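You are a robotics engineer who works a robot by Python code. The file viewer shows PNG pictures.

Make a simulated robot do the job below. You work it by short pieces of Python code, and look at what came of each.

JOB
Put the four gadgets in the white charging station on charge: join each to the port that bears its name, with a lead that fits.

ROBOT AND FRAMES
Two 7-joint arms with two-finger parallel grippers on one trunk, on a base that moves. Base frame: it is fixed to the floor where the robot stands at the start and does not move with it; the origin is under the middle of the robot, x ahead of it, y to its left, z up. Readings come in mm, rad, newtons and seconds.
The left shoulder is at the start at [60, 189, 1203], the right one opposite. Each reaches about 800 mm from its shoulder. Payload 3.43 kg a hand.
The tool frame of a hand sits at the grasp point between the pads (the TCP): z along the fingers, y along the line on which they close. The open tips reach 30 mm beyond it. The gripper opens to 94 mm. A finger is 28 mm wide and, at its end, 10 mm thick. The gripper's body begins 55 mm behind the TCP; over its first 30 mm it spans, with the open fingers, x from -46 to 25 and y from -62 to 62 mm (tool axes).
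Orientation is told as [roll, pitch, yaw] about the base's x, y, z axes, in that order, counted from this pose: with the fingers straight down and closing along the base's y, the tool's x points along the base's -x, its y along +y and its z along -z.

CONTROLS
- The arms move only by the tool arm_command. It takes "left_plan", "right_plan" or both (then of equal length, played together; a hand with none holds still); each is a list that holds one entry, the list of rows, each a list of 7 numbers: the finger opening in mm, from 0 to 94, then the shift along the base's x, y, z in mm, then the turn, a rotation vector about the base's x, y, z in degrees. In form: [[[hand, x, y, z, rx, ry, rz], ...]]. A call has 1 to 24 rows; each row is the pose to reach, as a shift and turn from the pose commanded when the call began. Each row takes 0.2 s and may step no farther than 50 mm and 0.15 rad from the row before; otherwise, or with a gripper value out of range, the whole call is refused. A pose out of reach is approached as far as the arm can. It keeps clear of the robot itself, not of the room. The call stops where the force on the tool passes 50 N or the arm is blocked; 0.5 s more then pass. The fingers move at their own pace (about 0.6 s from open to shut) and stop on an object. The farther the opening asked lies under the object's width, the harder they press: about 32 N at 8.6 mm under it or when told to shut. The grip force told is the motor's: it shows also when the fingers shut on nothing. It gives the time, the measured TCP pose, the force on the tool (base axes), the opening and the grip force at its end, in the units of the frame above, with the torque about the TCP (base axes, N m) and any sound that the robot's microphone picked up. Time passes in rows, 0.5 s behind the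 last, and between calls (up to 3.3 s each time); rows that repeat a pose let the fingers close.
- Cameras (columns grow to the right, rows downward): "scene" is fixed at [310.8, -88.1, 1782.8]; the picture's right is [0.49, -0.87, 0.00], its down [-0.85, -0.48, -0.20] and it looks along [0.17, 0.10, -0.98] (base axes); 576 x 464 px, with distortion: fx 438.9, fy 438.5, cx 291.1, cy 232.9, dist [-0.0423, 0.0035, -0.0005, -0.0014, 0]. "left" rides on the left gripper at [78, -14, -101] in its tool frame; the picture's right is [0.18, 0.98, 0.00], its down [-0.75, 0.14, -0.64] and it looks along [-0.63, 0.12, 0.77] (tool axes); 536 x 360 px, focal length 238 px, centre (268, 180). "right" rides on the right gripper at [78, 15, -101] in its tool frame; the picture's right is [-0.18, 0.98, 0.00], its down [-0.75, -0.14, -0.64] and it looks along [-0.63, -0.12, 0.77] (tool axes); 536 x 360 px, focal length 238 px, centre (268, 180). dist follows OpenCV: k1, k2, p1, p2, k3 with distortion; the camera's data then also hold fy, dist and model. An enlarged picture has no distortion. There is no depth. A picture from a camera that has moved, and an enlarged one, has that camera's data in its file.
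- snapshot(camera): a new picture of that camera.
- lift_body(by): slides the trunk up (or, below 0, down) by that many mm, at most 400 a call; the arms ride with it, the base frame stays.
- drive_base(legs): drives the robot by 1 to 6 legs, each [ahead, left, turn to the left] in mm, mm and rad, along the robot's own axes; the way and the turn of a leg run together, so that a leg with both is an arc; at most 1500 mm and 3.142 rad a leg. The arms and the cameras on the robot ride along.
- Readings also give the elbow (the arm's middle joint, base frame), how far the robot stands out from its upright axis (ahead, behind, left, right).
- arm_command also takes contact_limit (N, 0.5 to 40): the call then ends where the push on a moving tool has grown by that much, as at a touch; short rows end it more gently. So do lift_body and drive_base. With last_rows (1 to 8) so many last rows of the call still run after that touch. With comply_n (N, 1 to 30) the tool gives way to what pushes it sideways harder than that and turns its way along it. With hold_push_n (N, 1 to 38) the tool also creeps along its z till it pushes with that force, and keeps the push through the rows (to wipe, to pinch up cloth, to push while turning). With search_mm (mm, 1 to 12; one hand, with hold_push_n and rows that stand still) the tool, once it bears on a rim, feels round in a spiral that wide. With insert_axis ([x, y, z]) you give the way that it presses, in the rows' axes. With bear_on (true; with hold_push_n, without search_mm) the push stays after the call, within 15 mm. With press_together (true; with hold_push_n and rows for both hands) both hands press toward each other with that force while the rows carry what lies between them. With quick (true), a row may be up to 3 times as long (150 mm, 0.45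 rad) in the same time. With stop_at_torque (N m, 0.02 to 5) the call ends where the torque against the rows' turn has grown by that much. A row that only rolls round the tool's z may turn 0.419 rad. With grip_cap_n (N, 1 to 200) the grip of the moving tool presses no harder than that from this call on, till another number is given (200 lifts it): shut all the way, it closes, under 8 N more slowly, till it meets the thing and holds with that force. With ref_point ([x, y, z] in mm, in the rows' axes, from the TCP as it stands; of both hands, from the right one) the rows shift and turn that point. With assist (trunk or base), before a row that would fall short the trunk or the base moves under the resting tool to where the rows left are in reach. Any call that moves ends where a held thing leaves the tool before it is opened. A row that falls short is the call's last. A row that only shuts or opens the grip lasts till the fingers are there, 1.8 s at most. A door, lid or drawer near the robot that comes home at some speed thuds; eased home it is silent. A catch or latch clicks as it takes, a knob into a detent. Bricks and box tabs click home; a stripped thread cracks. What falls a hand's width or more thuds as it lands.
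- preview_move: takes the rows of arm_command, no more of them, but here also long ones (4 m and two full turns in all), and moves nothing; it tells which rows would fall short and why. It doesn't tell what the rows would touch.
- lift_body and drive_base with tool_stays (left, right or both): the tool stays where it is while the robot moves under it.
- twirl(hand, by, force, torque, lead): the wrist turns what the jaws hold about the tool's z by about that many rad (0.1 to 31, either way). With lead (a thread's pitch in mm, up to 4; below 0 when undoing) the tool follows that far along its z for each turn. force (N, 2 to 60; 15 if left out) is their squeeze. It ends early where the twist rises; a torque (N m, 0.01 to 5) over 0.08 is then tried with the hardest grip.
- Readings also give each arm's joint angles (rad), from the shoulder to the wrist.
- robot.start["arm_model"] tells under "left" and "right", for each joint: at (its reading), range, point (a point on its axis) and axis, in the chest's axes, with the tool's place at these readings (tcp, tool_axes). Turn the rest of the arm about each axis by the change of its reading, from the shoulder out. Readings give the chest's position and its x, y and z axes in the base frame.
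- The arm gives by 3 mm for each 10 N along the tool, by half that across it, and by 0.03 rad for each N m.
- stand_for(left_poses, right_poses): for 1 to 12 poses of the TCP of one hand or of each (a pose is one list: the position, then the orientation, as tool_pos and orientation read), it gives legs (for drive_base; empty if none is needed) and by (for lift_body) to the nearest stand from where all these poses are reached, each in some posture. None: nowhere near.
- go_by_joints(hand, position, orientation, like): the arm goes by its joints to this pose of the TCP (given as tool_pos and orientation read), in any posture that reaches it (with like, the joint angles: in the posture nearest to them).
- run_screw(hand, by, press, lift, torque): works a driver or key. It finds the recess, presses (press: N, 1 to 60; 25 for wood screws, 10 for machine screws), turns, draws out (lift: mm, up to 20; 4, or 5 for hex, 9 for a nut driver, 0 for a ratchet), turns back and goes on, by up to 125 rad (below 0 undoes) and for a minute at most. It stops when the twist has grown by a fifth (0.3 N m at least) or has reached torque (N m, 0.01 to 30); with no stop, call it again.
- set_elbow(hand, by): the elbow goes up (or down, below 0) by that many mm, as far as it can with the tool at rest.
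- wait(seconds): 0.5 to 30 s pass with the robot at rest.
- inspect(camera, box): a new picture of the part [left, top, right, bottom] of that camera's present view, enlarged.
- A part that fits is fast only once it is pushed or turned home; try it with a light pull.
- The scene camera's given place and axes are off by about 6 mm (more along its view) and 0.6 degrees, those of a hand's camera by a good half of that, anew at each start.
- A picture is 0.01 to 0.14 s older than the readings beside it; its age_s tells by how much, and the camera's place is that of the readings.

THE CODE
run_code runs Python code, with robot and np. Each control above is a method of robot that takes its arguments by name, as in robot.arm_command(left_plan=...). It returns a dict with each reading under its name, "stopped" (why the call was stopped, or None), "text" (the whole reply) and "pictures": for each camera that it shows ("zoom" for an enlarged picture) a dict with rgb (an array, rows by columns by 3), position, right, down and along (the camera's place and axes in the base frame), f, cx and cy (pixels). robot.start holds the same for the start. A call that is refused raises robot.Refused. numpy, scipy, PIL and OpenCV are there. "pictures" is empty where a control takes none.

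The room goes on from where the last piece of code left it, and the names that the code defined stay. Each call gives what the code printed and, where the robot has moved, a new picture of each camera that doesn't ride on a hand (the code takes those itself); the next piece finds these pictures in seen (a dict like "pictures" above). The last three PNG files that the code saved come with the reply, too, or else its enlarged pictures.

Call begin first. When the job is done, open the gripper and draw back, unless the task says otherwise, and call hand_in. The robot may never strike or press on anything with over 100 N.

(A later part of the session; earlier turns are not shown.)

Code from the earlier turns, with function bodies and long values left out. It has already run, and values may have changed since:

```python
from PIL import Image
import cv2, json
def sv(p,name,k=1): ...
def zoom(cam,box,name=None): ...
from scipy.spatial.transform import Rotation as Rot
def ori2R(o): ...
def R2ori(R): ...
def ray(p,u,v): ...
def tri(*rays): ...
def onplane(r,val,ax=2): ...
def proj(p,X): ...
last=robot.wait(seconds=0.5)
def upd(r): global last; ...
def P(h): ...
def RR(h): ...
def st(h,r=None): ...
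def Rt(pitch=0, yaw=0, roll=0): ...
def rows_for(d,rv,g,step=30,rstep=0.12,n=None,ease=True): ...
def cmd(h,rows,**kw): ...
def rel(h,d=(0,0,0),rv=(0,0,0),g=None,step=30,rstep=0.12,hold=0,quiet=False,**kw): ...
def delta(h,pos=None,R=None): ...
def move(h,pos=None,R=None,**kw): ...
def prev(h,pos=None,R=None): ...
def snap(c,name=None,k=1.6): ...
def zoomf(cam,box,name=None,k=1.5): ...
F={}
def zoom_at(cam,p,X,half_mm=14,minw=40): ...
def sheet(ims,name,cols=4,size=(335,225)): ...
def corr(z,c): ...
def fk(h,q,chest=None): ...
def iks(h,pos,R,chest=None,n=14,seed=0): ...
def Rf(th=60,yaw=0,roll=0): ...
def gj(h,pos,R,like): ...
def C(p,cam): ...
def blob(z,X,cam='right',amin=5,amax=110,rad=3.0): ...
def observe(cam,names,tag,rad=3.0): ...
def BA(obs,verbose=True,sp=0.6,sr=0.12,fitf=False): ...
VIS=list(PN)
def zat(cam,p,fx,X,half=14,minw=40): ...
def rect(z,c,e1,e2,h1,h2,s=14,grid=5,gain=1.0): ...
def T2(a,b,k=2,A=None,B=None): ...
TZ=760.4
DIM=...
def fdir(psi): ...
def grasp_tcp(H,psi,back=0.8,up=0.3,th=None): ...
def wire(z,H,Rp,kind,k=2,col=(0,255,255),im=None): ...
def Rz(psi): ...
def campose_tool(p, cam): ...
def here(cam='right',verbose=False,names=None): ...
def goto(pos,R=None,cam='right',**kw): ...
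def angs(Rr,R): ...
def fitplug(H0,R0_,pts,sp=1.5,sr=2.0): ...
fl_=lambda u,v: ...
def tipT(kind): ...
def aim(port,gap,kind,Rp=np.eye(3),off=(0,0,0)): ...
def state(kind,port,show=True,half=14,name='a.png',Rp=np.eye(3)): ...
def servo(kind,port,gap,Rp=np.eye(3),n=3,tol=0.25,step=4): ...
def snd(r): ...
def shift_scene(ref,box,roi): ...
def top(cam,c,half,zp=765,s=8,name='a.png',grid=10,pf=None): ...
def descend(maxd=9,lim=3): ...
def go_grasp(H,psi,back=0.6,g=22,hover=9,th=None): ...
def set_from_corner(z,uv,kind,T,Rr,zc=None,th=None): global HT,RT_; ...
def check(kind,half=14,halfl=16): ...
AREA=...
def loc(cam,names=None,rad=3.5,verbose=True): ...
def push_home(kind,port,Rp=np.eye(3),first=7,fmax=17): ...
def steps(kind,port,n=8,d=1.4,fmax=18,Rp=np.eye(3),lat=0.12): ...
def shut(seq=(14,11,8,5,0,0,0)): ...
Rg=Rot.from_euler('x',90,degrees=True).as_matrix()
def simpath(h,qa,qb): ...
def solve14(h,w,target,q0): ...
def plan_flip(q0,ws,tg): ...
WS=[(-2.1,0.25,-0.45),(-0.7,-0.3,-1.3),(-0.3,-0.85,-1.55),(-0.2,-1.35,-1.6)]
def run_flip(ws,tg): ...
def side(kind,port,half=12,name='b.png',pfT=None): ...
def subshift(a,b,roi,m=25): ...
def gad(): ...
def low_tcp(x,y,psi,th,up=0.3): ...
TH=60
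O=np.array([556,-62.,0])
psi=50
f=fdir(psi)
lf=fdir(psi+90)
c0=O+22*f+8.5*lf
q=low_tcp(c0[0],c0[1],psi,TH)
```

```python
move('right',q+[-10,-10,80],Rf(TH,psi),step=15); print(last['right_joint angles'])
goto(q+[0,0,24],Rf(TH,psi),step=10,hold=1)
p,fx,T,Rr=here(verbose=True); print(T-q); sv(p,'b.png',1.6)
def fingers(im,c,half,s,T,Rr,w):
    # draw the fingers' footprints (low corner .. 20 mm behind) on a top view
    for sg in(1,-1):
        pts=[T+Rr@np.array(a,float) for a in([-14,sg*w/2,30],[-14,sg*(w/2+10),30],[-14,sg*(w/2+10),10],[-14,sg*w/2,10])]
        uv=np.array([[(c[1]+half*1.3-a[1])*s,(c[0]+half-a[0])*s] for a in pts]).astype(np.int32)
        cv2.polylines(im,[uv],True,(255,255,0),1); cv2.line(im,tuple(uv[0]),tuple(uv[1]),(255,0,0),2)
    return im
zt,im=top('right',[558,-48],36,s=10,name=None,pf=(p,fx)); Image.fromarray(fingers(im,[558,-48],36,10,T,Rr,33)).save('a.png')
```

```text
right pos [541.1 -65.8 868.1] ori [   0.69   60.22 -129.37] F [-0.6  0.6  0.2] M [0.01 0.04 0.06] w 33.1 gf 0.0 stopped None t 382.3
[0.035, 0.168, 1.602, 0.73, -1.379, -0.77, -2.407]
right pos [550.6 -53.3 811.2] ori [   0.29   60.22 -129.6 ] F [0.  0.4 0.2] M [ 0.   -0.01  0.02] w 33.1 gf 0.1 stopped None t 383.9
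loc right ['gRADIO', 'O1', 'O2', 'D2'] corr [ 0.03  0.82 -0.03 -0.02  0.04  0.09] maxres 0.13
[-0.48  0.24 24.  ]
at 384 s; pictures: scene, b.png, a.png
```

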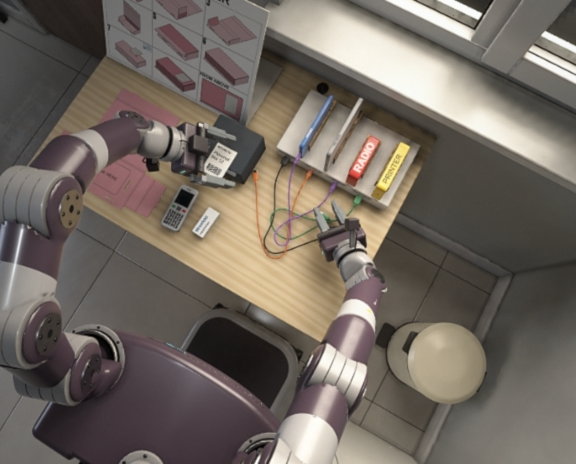

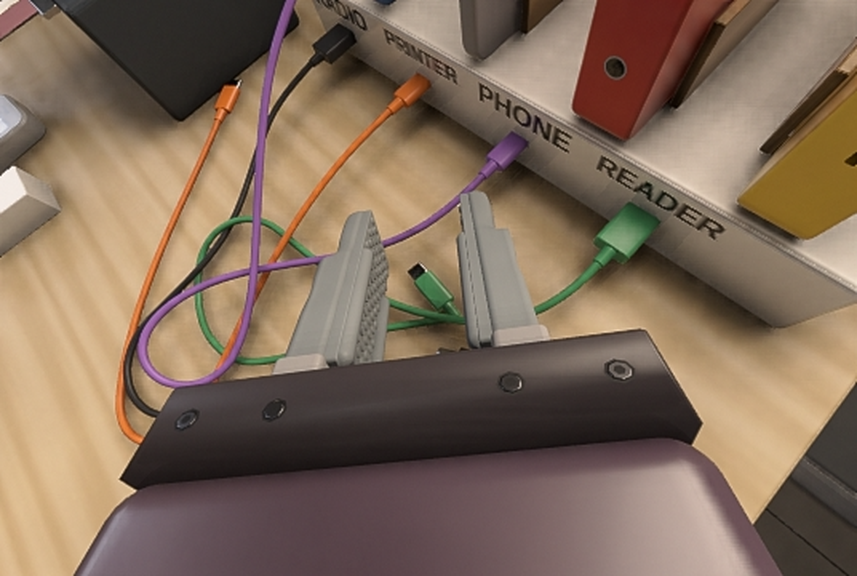

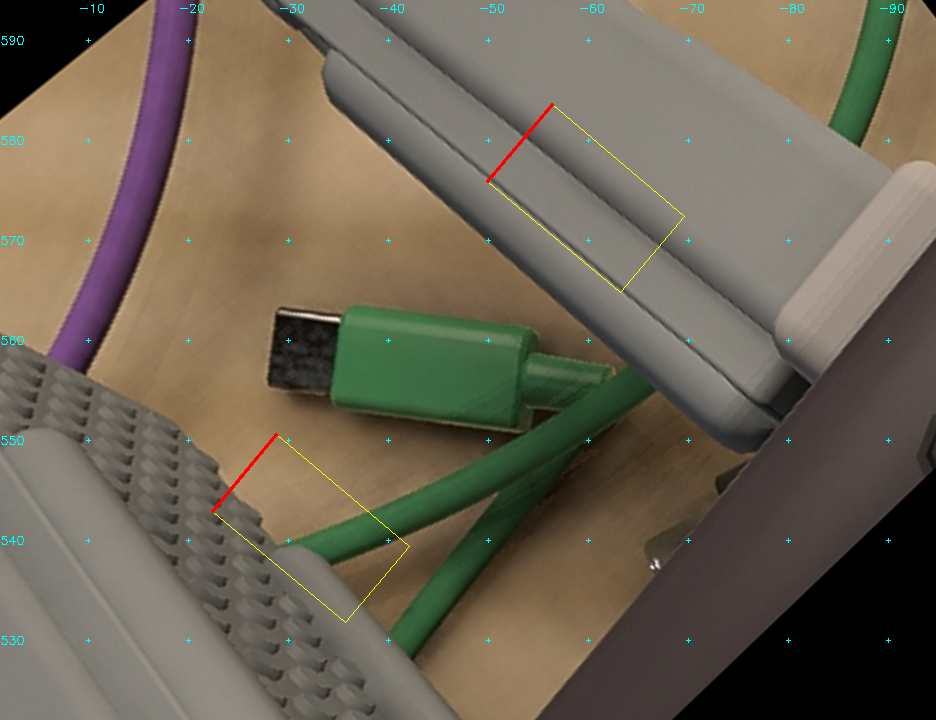

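```python
rel('right',[0.5,0.5,-17],step=3)
descend(11)
p,fx,T,Rr=here(verbose=True); print(T-q)
zt,im=top('right',[558,-48],36,s=10,name=None,pf=(p,fx)); Image.fromarray(fingers(im,[558,-48],36,10,T,Rr,33)).save('a.png')
```

```text
right pos [551.5 -53.6 795.6] ori [  -0.06   59.7  -130.06] F [ 0.1 -0.2  0.5] M [0.01 0.   0.04] w 33.1 gf 0.1 stopped None t 385.4
right pos [550.7 -52.7 787. ] ori [  -0.06   59.7  -129.95] F [0.5 0.5 0.7] M [ 0.02 -0.01 -0.01] w 33.1 gf 0.1 stopped stopped in row 21 (right hand): the force on the tool changed by as much as was asked; the commanded pose now lies on the row's line, as far along as the tool got t 390.1
loc right ['O2', 'D2'] corr [ 1.26 -0.02  1.77 -0.03 -0.02  0.04] maxres 0.01
[ 0.08  0.63 -0.12]
at 390 s; pictures: scene, a.png
```

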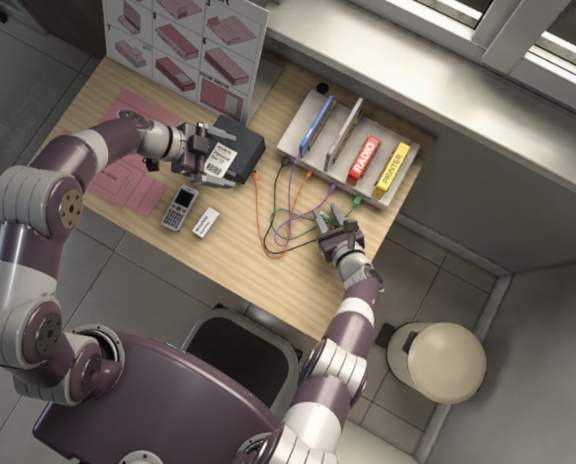

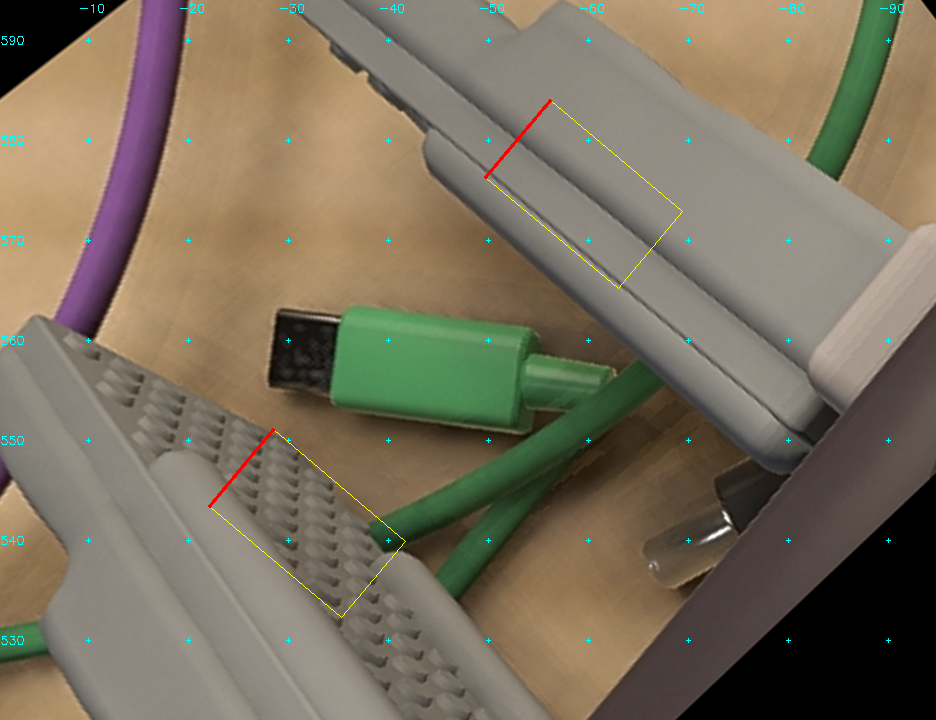

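```python
rows=[]
for i,g in enumerate((30,27,24,21,18,15),1):
    d=-lf*8.7*i/6-f*3.5*i/6+[0,0,0.5]
    rows+=[[g,*d,0,0,0]]*2
cmd('right',rows); st('right')
p,fx,T,Rr=here(verbose=True); print(T-q)
Hs=O+26.5*f+[0,0,TZ+2.9]
z=zat('right',p,fx,Hs-f*8,22); Image.fromarray(wire(z,Hs,Rz(psi),'C')).save('a.png')
lc=T+Rr@np.array([-14,0,30.]); print('low corner s,lat',(lc-O)@f,(lc-O)@lf,lc[2]-TZ)
```

```text
right pos [554.8 -61.9 787.7] ori [  -0.17   59.93 -130.12] F [-0.2 -0.8 -0.1] M [-0.04  0.03  0.01] w 14.9 gf 0.0 stopped None t 392.7
loc right ['O2', 'D2'] corr [-0.86 -1.11  0.5  -0.01 -0.02  0.01] maxres 0.02
[ 4.03 -7.85  0.18]
low corner s,lat 18.565404664251457 0.49022979908553843 0.46640913789724436
at 393 s; pictures: scene, a.png
```

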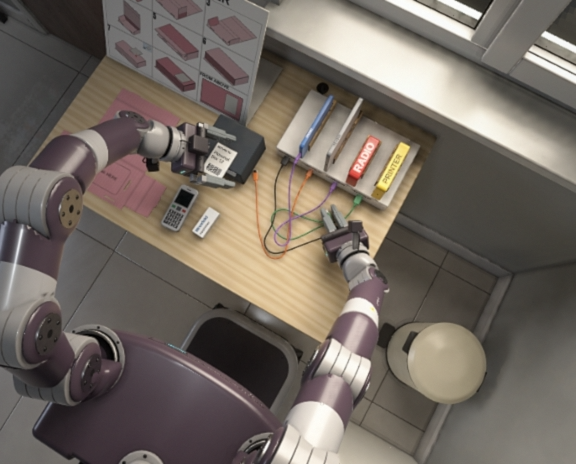

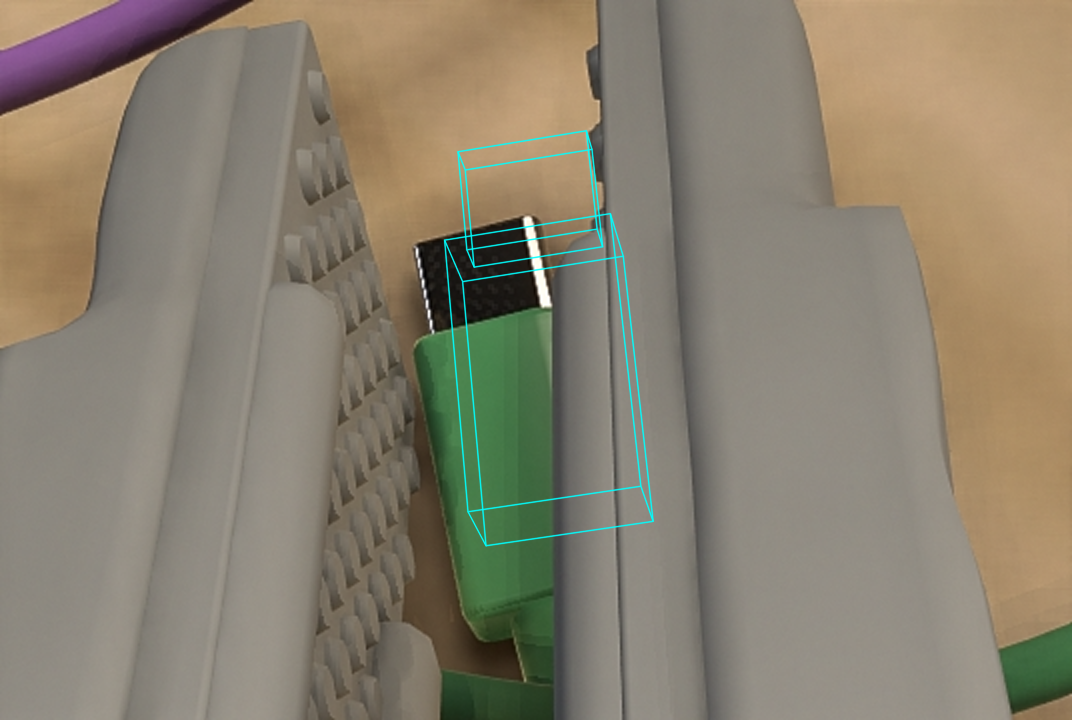

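```python
def from_tip(z,a,b,kind):
    D=DIM[kind]; zz=TZ+D['T']/2+D['t']/2
    A=onplane(ray(z,a[0]/2,a[1]/2),zz); B=onplane(ray(z,b[0]/2,b[1]/2),zz); yv=(A-B)/np.linalg.norm(A-B)
    ps=np.degrees(np.arctan2(-yv[0],yv[1])); Hh=(A+B)/2-fdir(ps)*D['l']; Hh[2]=TZ+D['T']/2; print('H',Hh,'psi',ps,'w',np.linalg.norm(A-B)); return Hh,ps
H,ps=from_tip(z,(414,247),(538,213),'C')
c1=H-fdir(ps)*9; print('move s,lat',(c1-lc)@f,(c1-lc)@lf)
d=c1-lc; d[2]=0
rel('right',lf*(d@lf+0.5),hold=1)
rel('right',f*(d@f),step=1,hold=1)
p,fx,T,Rr=here(verbose=True); lc=T+Rr@np.array([-14,0,30.]); print('lc rel',(lc-H)@f,(lc-c1)@lf,lc[2]-TZ)
z=zat('right',p,fx,H-f*8,22); Image.fromarray(wire(z,H,Rz(ps),'C')).save('a.png')
```

```text
H [567.4  -44.42 763.3 ] psi 57.01276193837361 w 8.053593988221369
move s,lat -6.700605150348703 0.974609746716617
right pos [555.3 -60.7 787.6] ori [  -0.06   59.93 -130.  ] F [ 0.1 -0.7 -0.3] M [-0.06  0.   -0.01] w 14.9 gf 0.0 stopped None t 393.4
right pos [550.2 -64.6 787.2] ori [  -0.06   59.93 -130.  ] F [-0.1  0.   0. ] M [-0.05 -0.01  0.02] w 15.0 gf 0.0 stopped None t 395.0
loc right ['O2', 'D2'] corr [ 0.87  0.44  0.2  -0.03 -0.    0.03] maxres 0.02
lc rel -8.581193113410363 0.8062073200033752 0.6257908895184983
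at 395 s; pictures: scene, a.png
```

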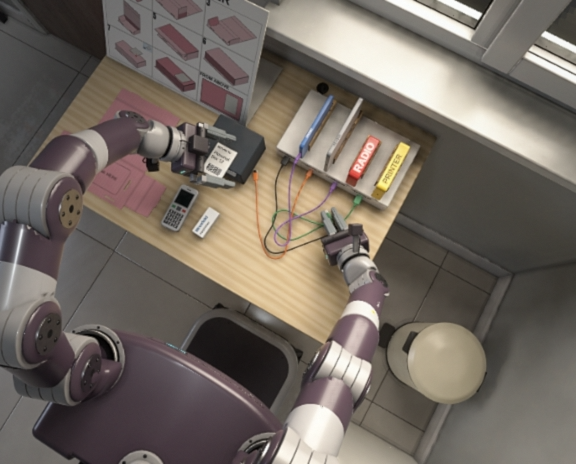

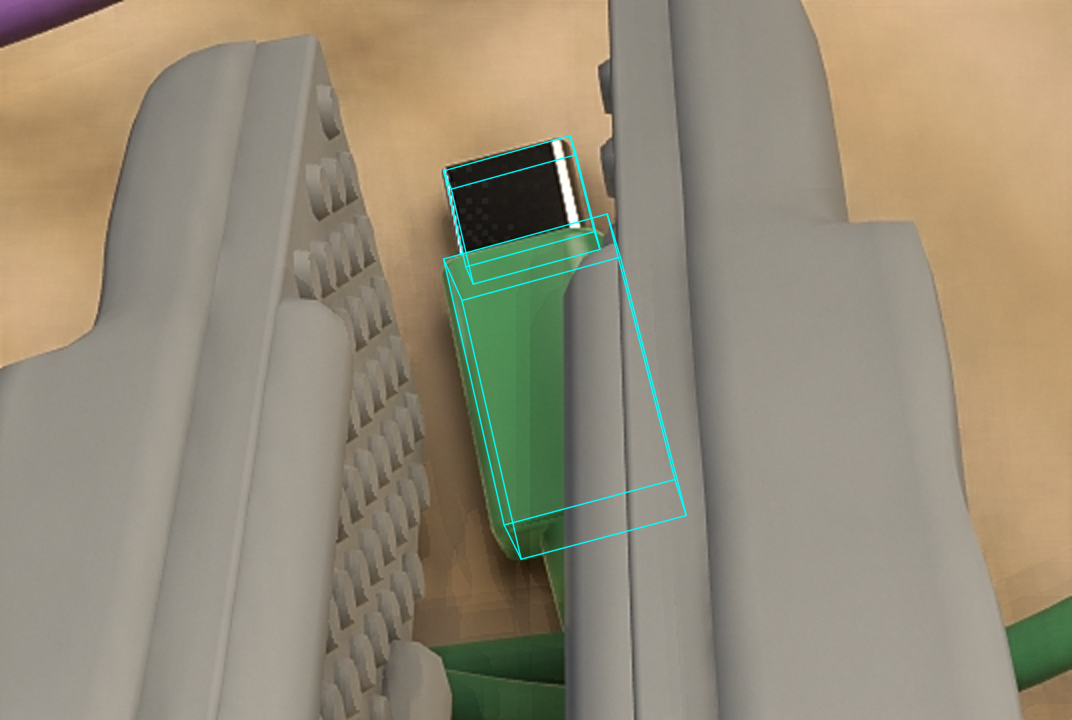

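```python
rel('right',-lf*0.7+[0,0,-0.4],hold=1)
shut((12,9,6,3,0,0,0))
p,fx,T,Rr=here(verbose=True)
Hh=H.copy(); HT=Rr.T@(Hh-T); HT[1]=0.1; RT_=Rr.T@Rz(psi); print(HT)
z=zat('right',p,fx,T+Rr@HT,10); Image.fromarray(wire(z,T+Rr@HT,Rr@RT_,'C')).save('c.png')
rel('right',[3,6,20],step=3,hold=2)
rel('right',[0,10,30],step=4,hold=2)
z,zl,T,Rr=check('C',9,10)
```

```text
right pos [549.9 -66.  788. ] ori [  -0.17   59.93 -130.  ] F [ 0.4 -0.3 -0.8] M [-0.01 -0.04 -0.01] w 14.9 gf 0.1 stopped None t 395.5
right pos [549.8 -65.8 788. ] ori [  -0.23   59.93 -130.12] F [0.07 0.52 1.22] M [ 0.04 -0.05 -0.02] w 8.7 gf 32.1 stopped None t 397.5
loc right ['O2', 'D2'] corr [-0.19 -0.06 -0.21  0.02  0.01 -0.02] maxres 0.01
[-7.99  0.1  36.23]
right pos [554.7 -59.8 806.3] ori [  -0.34   59.82 -130.23] F [ 0.06  0.26 -0.04] M [ 0.02  0.01 -0.02] w 8.7 gf 31.5 stopped None t 399.6
right pos [552.7 -48.7 837. ] ori [  -0.34   59.87 -130.06] F [-0.41  0.28 -0.26] M [-0.02  0.02  0.03] w 8.7 gf 32.0 stopped None t 401.7
loc right ['gRADIO', 'gPRINTER', 'O1', 'D1', 'O2', 'D2'] corr [ 0.36 -1.02  0.75  0.01  0.04 -0.05] maxres 0.11
outlier D2 0.22
loc left ['gREADER', 'gRADIO', 'gPRINTER', 'O1'] corr [ 0.21 -1.89  0.97 -0.04  0.04  0.02] maxres 0.06
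at 402 s; pictures: scene, c.png, a.png, b.png
```

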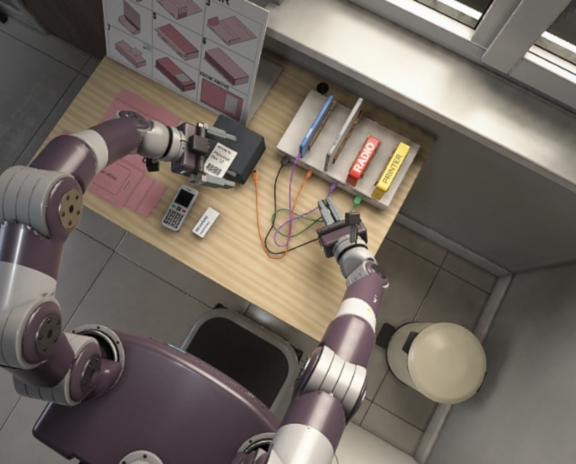

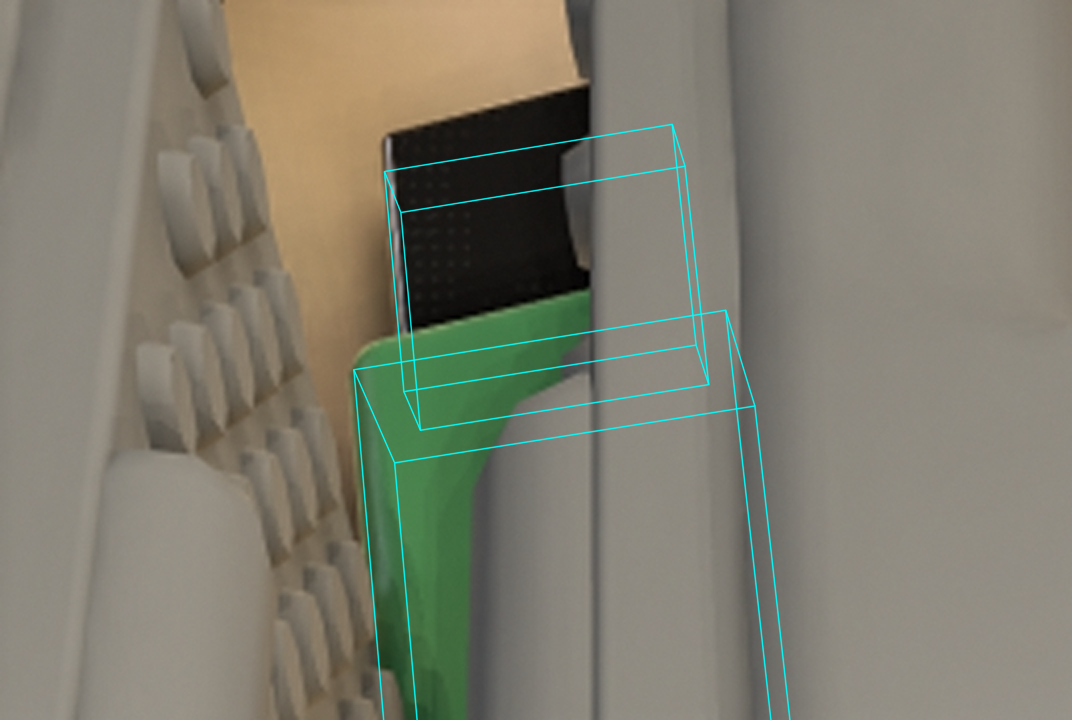

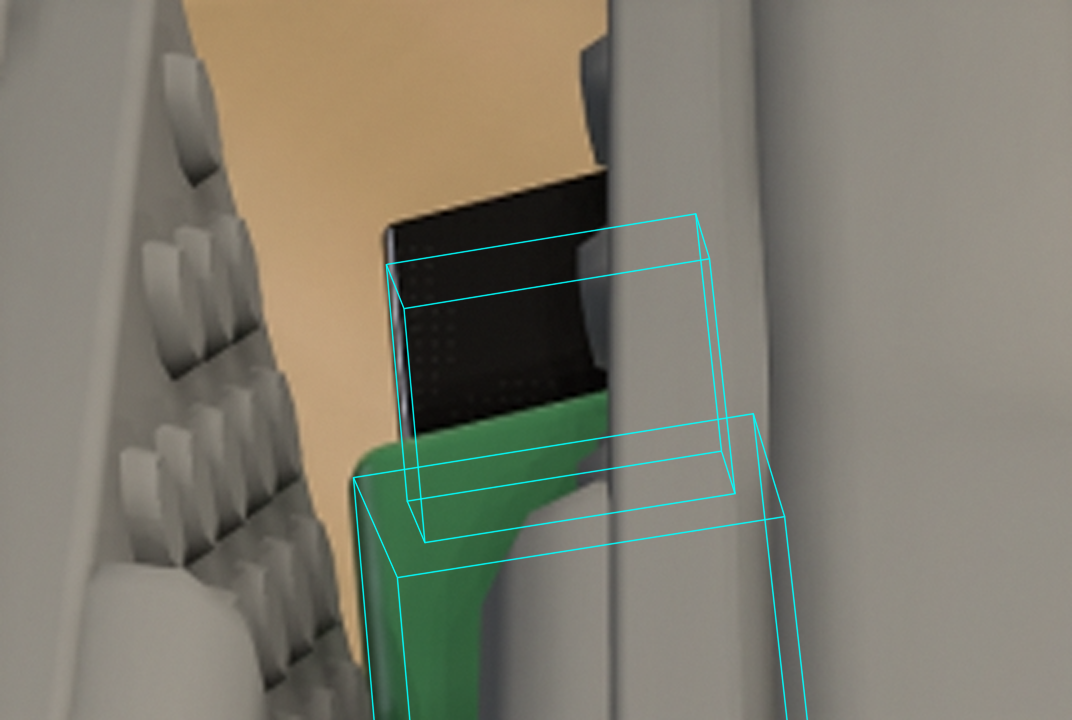

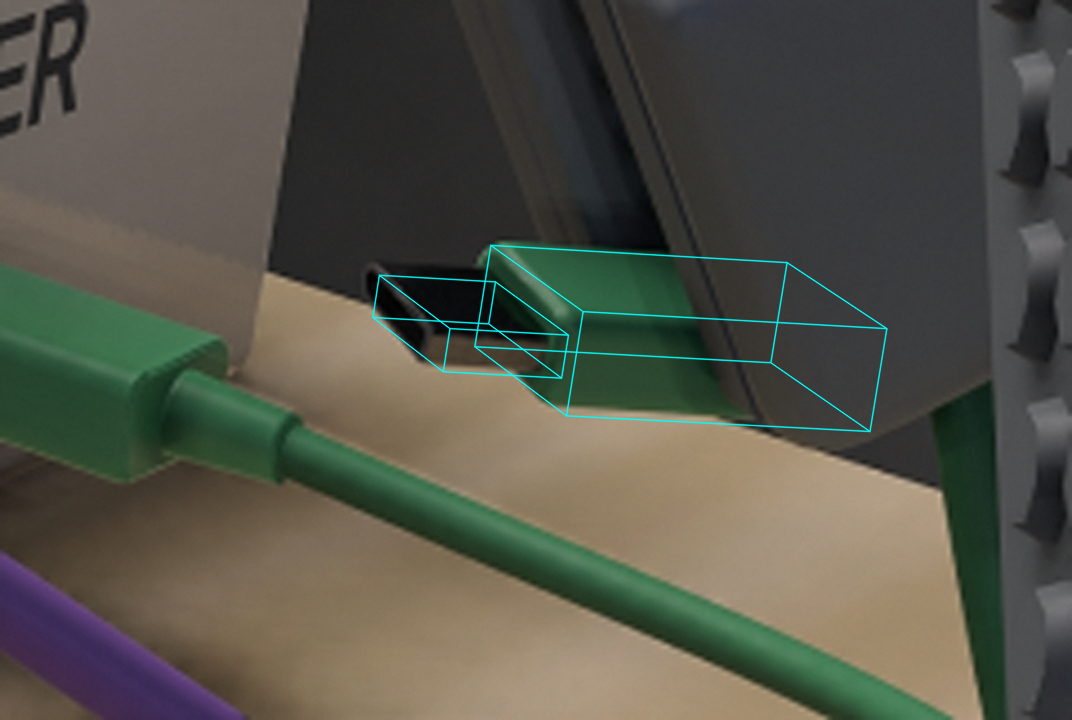

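```python
R1=Rr@RT_@Rot.from_euler('x',-10,degrees=True).as_matrix()
Hn,Rn=fitplug(T+Rr@HT,R1,[(z,(7,3.7,1.15),(392,225)),(zl,(7,3.7,1.15),fl_(432,327)),(zl,(7,-3.7,1.15),fl_(374,263))],sr=0.5)
HT=Rr.T@(Hn-T); RT_=Rr.T@Rn; print(HT)
qq,Rw=aim('gREADER',30,'C',Rp=Rg); print(qq)
mid=np.array([555,-40,865.])
prev('right',mid,Rw)
move('right',mid,Rw,step=5,rstep=0.08,hold=2); print(last['right_joint angles'])
move('right',qq,Rw,step=4,hold=2)
z,zl,T,Rr=check('C',9,10); zoomf('scene',[220,130,400,300],'c.png',1.8);
```

```text
fit [ 0.55  0.88  0.57  0.33  0.31 -0.24] res [-0.06  0.14  0.05 -0.1   0.07  0.17]
[-6.98 -0.05 36.84]
[574.96 -18.43 852.15]
every row is in reach
right pos [555.6 -41.2 865.6] ori [-95.05  -8.25 120.32] F [ 0.12 -0.11 -0.15] M [ 0.01  0.   -0.02] w 9.1 gf 31.7 stopped None t 407.3
[-0.148, 0.588, 1.527, 0.723, -0.374, -1.377, -1.318]
right pos [573.6 -17.8 853. ] ori [-95.05  -8.19 120.32] F [ 0.29  0.04 -0.03] M [-0.02  0.    0.01] w 9.1 gf 32.0 stopped None t 409.6
outlier O2 0.28
loc right ['gREADER', 'gRADIO', 'O1', 'D1'] corr [ 0.42 -0.75  0.66  0.04  0.07  0.11] maxres 0.06
loc left ['gREADER', 'gRADIO', 'O1', 'D2'] corr [ 0.72 -1.86  0.57 -0.14  0.08 -0.04] maxres 0.08
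at 410 s; pictures: scene, a.png, b.png, c.png
```

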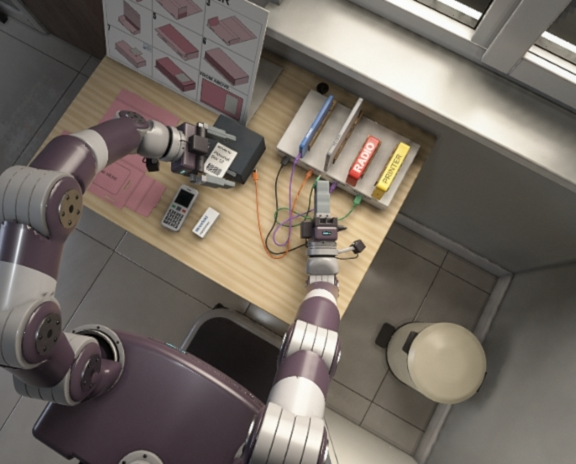

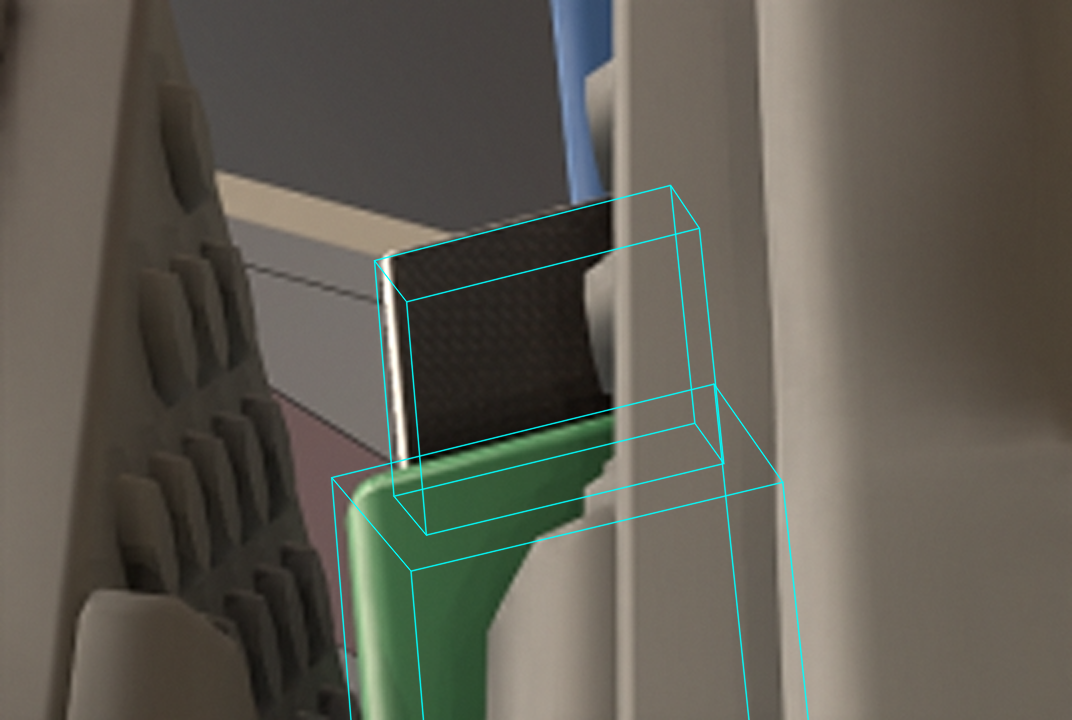

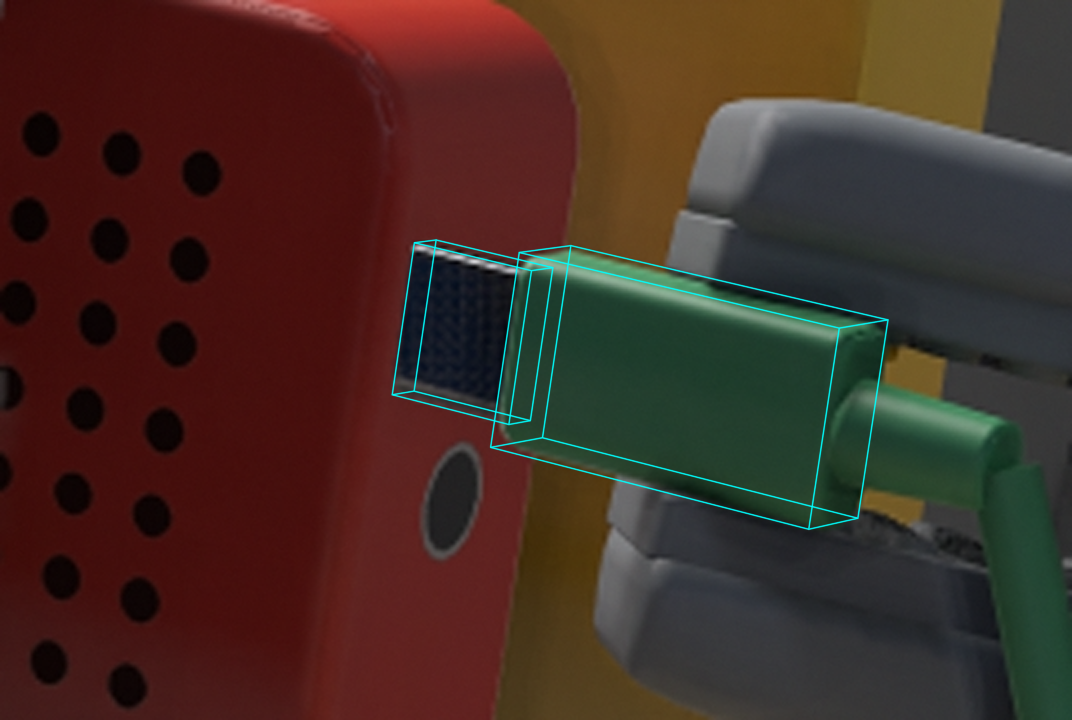

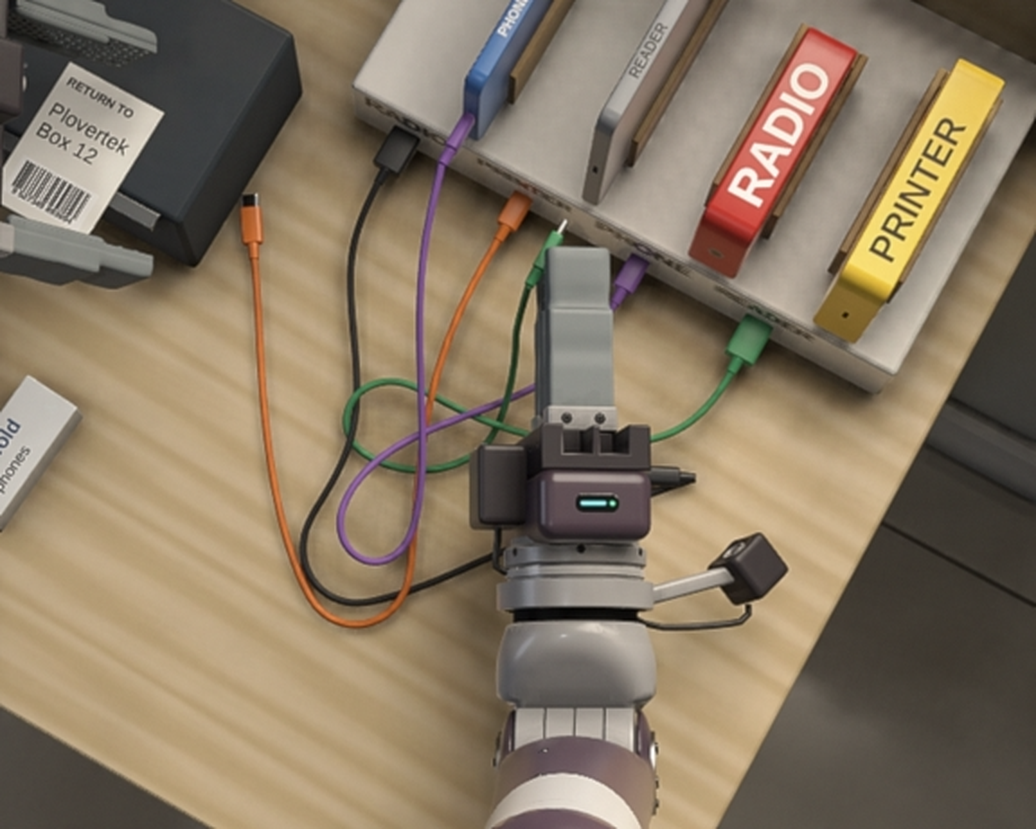

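```python
servo('C','gREADER',10,Rp=Rg,n=1)
servo('C','gREADER',2.5,Rp=Rg,tol=0.25,n=4)
state('C','gREADER',half=10,Rp=Rg); side('C','gREADER');
```

```text
tip-port [-29.83  -0.48   0.69] ang [-0.04  0.27  0.02]
tip-port [-9.34 -0.2  -1.15] ang [-0.07  0.23  0.1 ]
tip-port [-3.73 -0.03  0.72] ang [-0.23  0.24 -0.15]
tip-port [-2.29  0.11  0.42] ang [-0.21  0.16 -0.11]
tip-port [-2.46  0.73 -0.72] ang [-0.22  0.19 -0.14]
outlier gREADER 0.83
outlier O2 0.24
loc right ['gRADIO', 'O1', 'D1'] corr [ 0.06  0.23 -0.15  0.08  0.01  0.03] maxres 0.07
tip-port [-2.94 -1.18 -0.21] ang [-0.02  0.29 -0.09]
loc left ['gREADER', 'O1', 'D2'] corr [ 0.61 -1.61  0.86 -0.15  0.15 -0.03] maxres 0.14
at 414 s; pictures: scene, a.png, b.png
```

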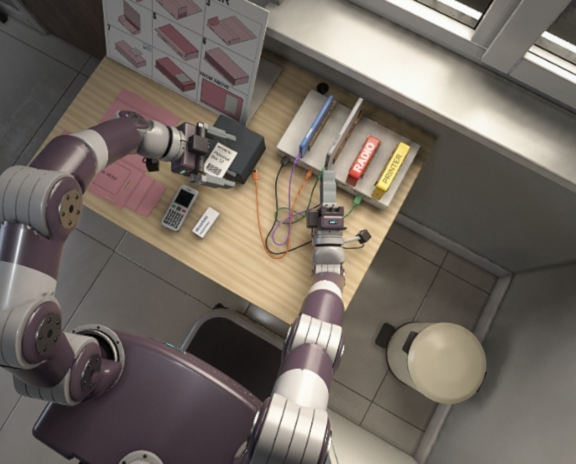

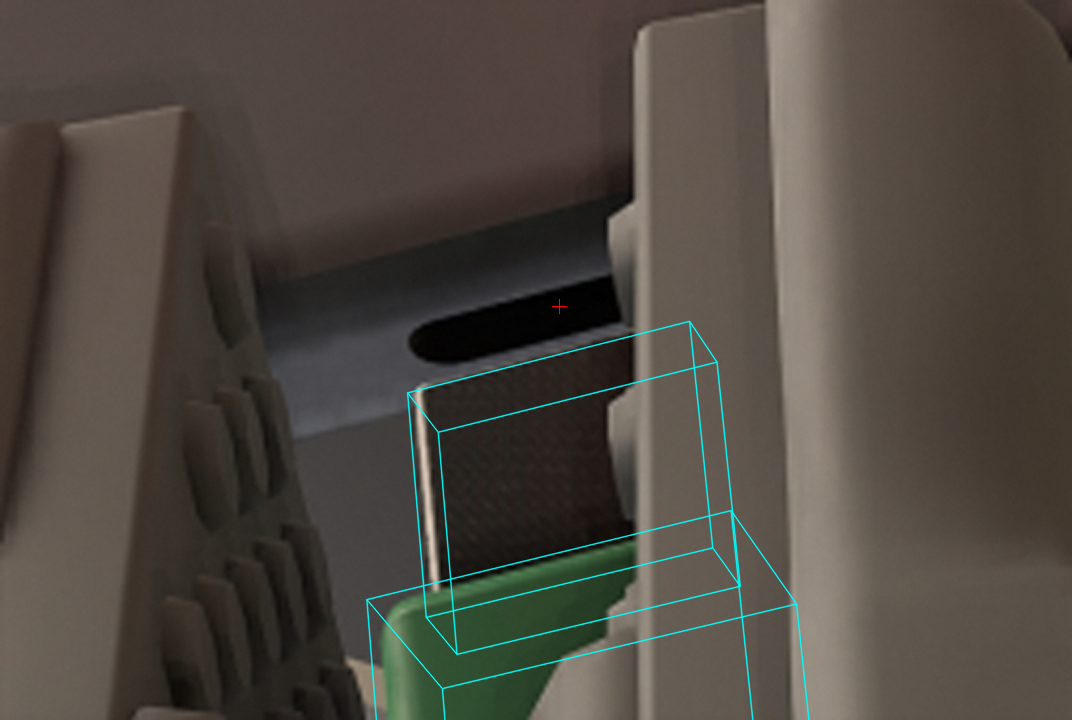

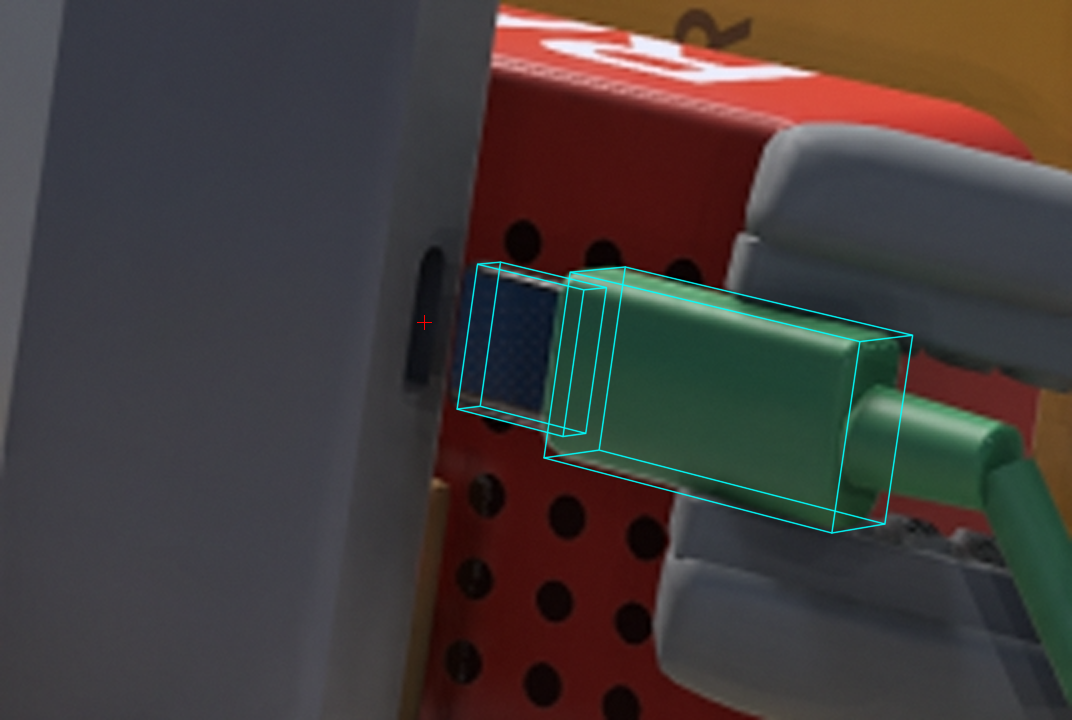

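```python
VIS.remove('gREADER')
rel('right',[1.0,0.8,0.25],hold=2)
state('C','gREADER',half=10,Rp=Rg); side('C','gREADER');
```

```text
right pos [603.5 -18.2 852. ] ori [-95.05  -8.19 120.32] F [-0.1   0.01 -0.17] M [ 0.02 -0.05 -0.01] w 9.1 gf 32.3 stopped None t 414.8
outlier O2 0.24
loc right ['gRADIO', 'O1', 'D1'] corr [-0.96 -0.38  1.03  0.06  0.03  0.12] maxres 0.07
tip-port [-1.78 -0.25  0.18] ang [-0.03  0.17 -0.  ]
loc left ['O1', 'D2'] corr [-0.22 -1.4   0.94 -0.11 -0.02  0.01] maxres 0.01
at 415 s; pictures: scene, a.png, b.png
```

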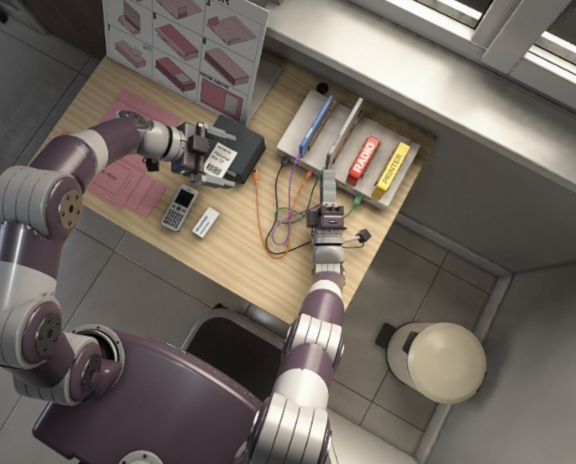

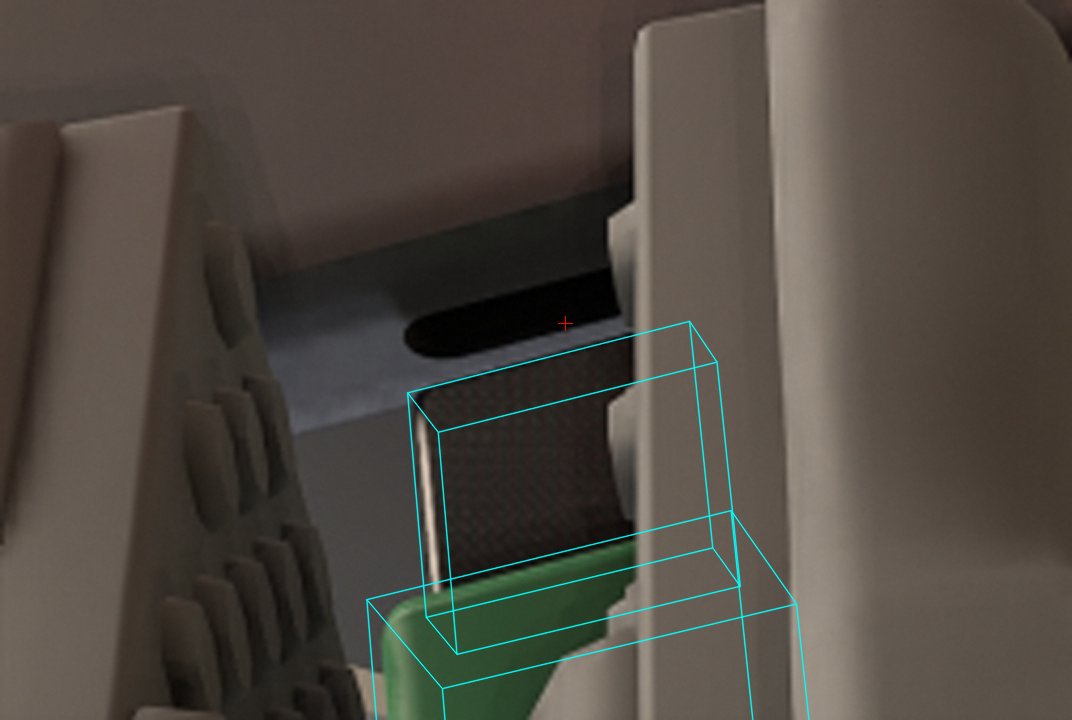

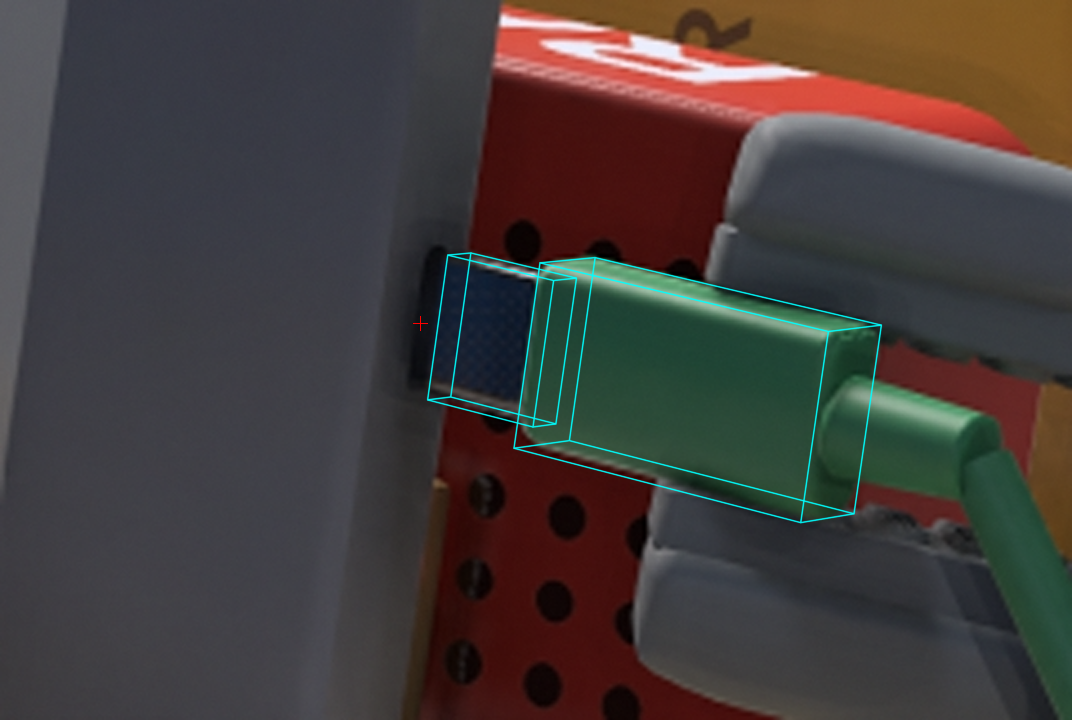

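```python
gad()
rel('right',[-9,0,0],step=3,hold=3)
gad()
def remeasure(port):
    rays=[]
    for cam in('right','left'):
        p,fx=loc(cam); z0=zoom_at(cam,p,F[port]); zc_=fx(z0); d=F[port]-zc_['position']; d/=np.linalg.norm(d)
        A=AREA[port]*abs(d[0])/(d@zc_['along']); b=blob(z0,F[port],cam,amin=A*0.75,amax=A*1.3,rad=4)
        if b is not None: rays.append(ray(zc_,*(b[1]+.5))); print(cam,onplane(rays[-1],F[port][0],0)-F[port])
    if len(rays)==2:
        X,e=tri(*rays); print('tri',X-F[port],e); return X
X=remeasure('gREADER')
state('C','gREADER',half=12,Rp=Rg); side('C','gREADER');
```

```text
phone [ 0.23 -0.02] 0.97 | phone_back [ 0.01 -0.08] 1.0 | reader [ 0.38 -0.62] 0.99 | radio [ 0. -0.] 1.0 | printer [ 0. -0.] 1.0 | station [-0.    0.01] 1.0 | 
right pos [592.8 -15.9 852.3] ori [-95.05  -8.19 120.32] F [0.27 0.12 0.01] M [ 0.   -0.03 -0.03] w 9.1 gf 32.5 stopped None t 416.1
phone [0.25 0.02] 0.97 | phone_back [0.08 0.07] 1.0 | reader [ 0.38 -0.62] 0.99 | radio [0. 0.] 1.0 | printer [ 0. -0.] 1.0 | station [0.   0.01] 1.0 | 
outlier O2 0.29
loc right ['gRADIO', 'O1', 'D1'] corr [-1.68  0.18 -0.49  0.1   0.04  0.13] maxres 0.08
right [ 0.   -0.9   0.11]
loc left ['O1', 'D2'] corr [-0.2  -1.38  0.91 -0.1  -0.02  0.01] maxres 0.01
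left [ 0.   -0.7   0.32]
tri [ 0.08 -0.8   0.22] [0.07521245353687504, 0.07521245353658769]
outlier O2 0.29
loc right ['gRADIO', 'O1', 'D1'] corr [-1.68  0.17 -0.49  0.1   0.04  0.13] maxres 0.08
tip-port [-10.64  -0.11  -0.24] ang [ 0.01  0.12 -0.08]
loc left ['O1', 'D2'] corr [-0.19 -1.42  0.92 -0.1  -0.02  0.02] maxres 0.01
at 416 s; pictures: scene, a.png, b.png
```

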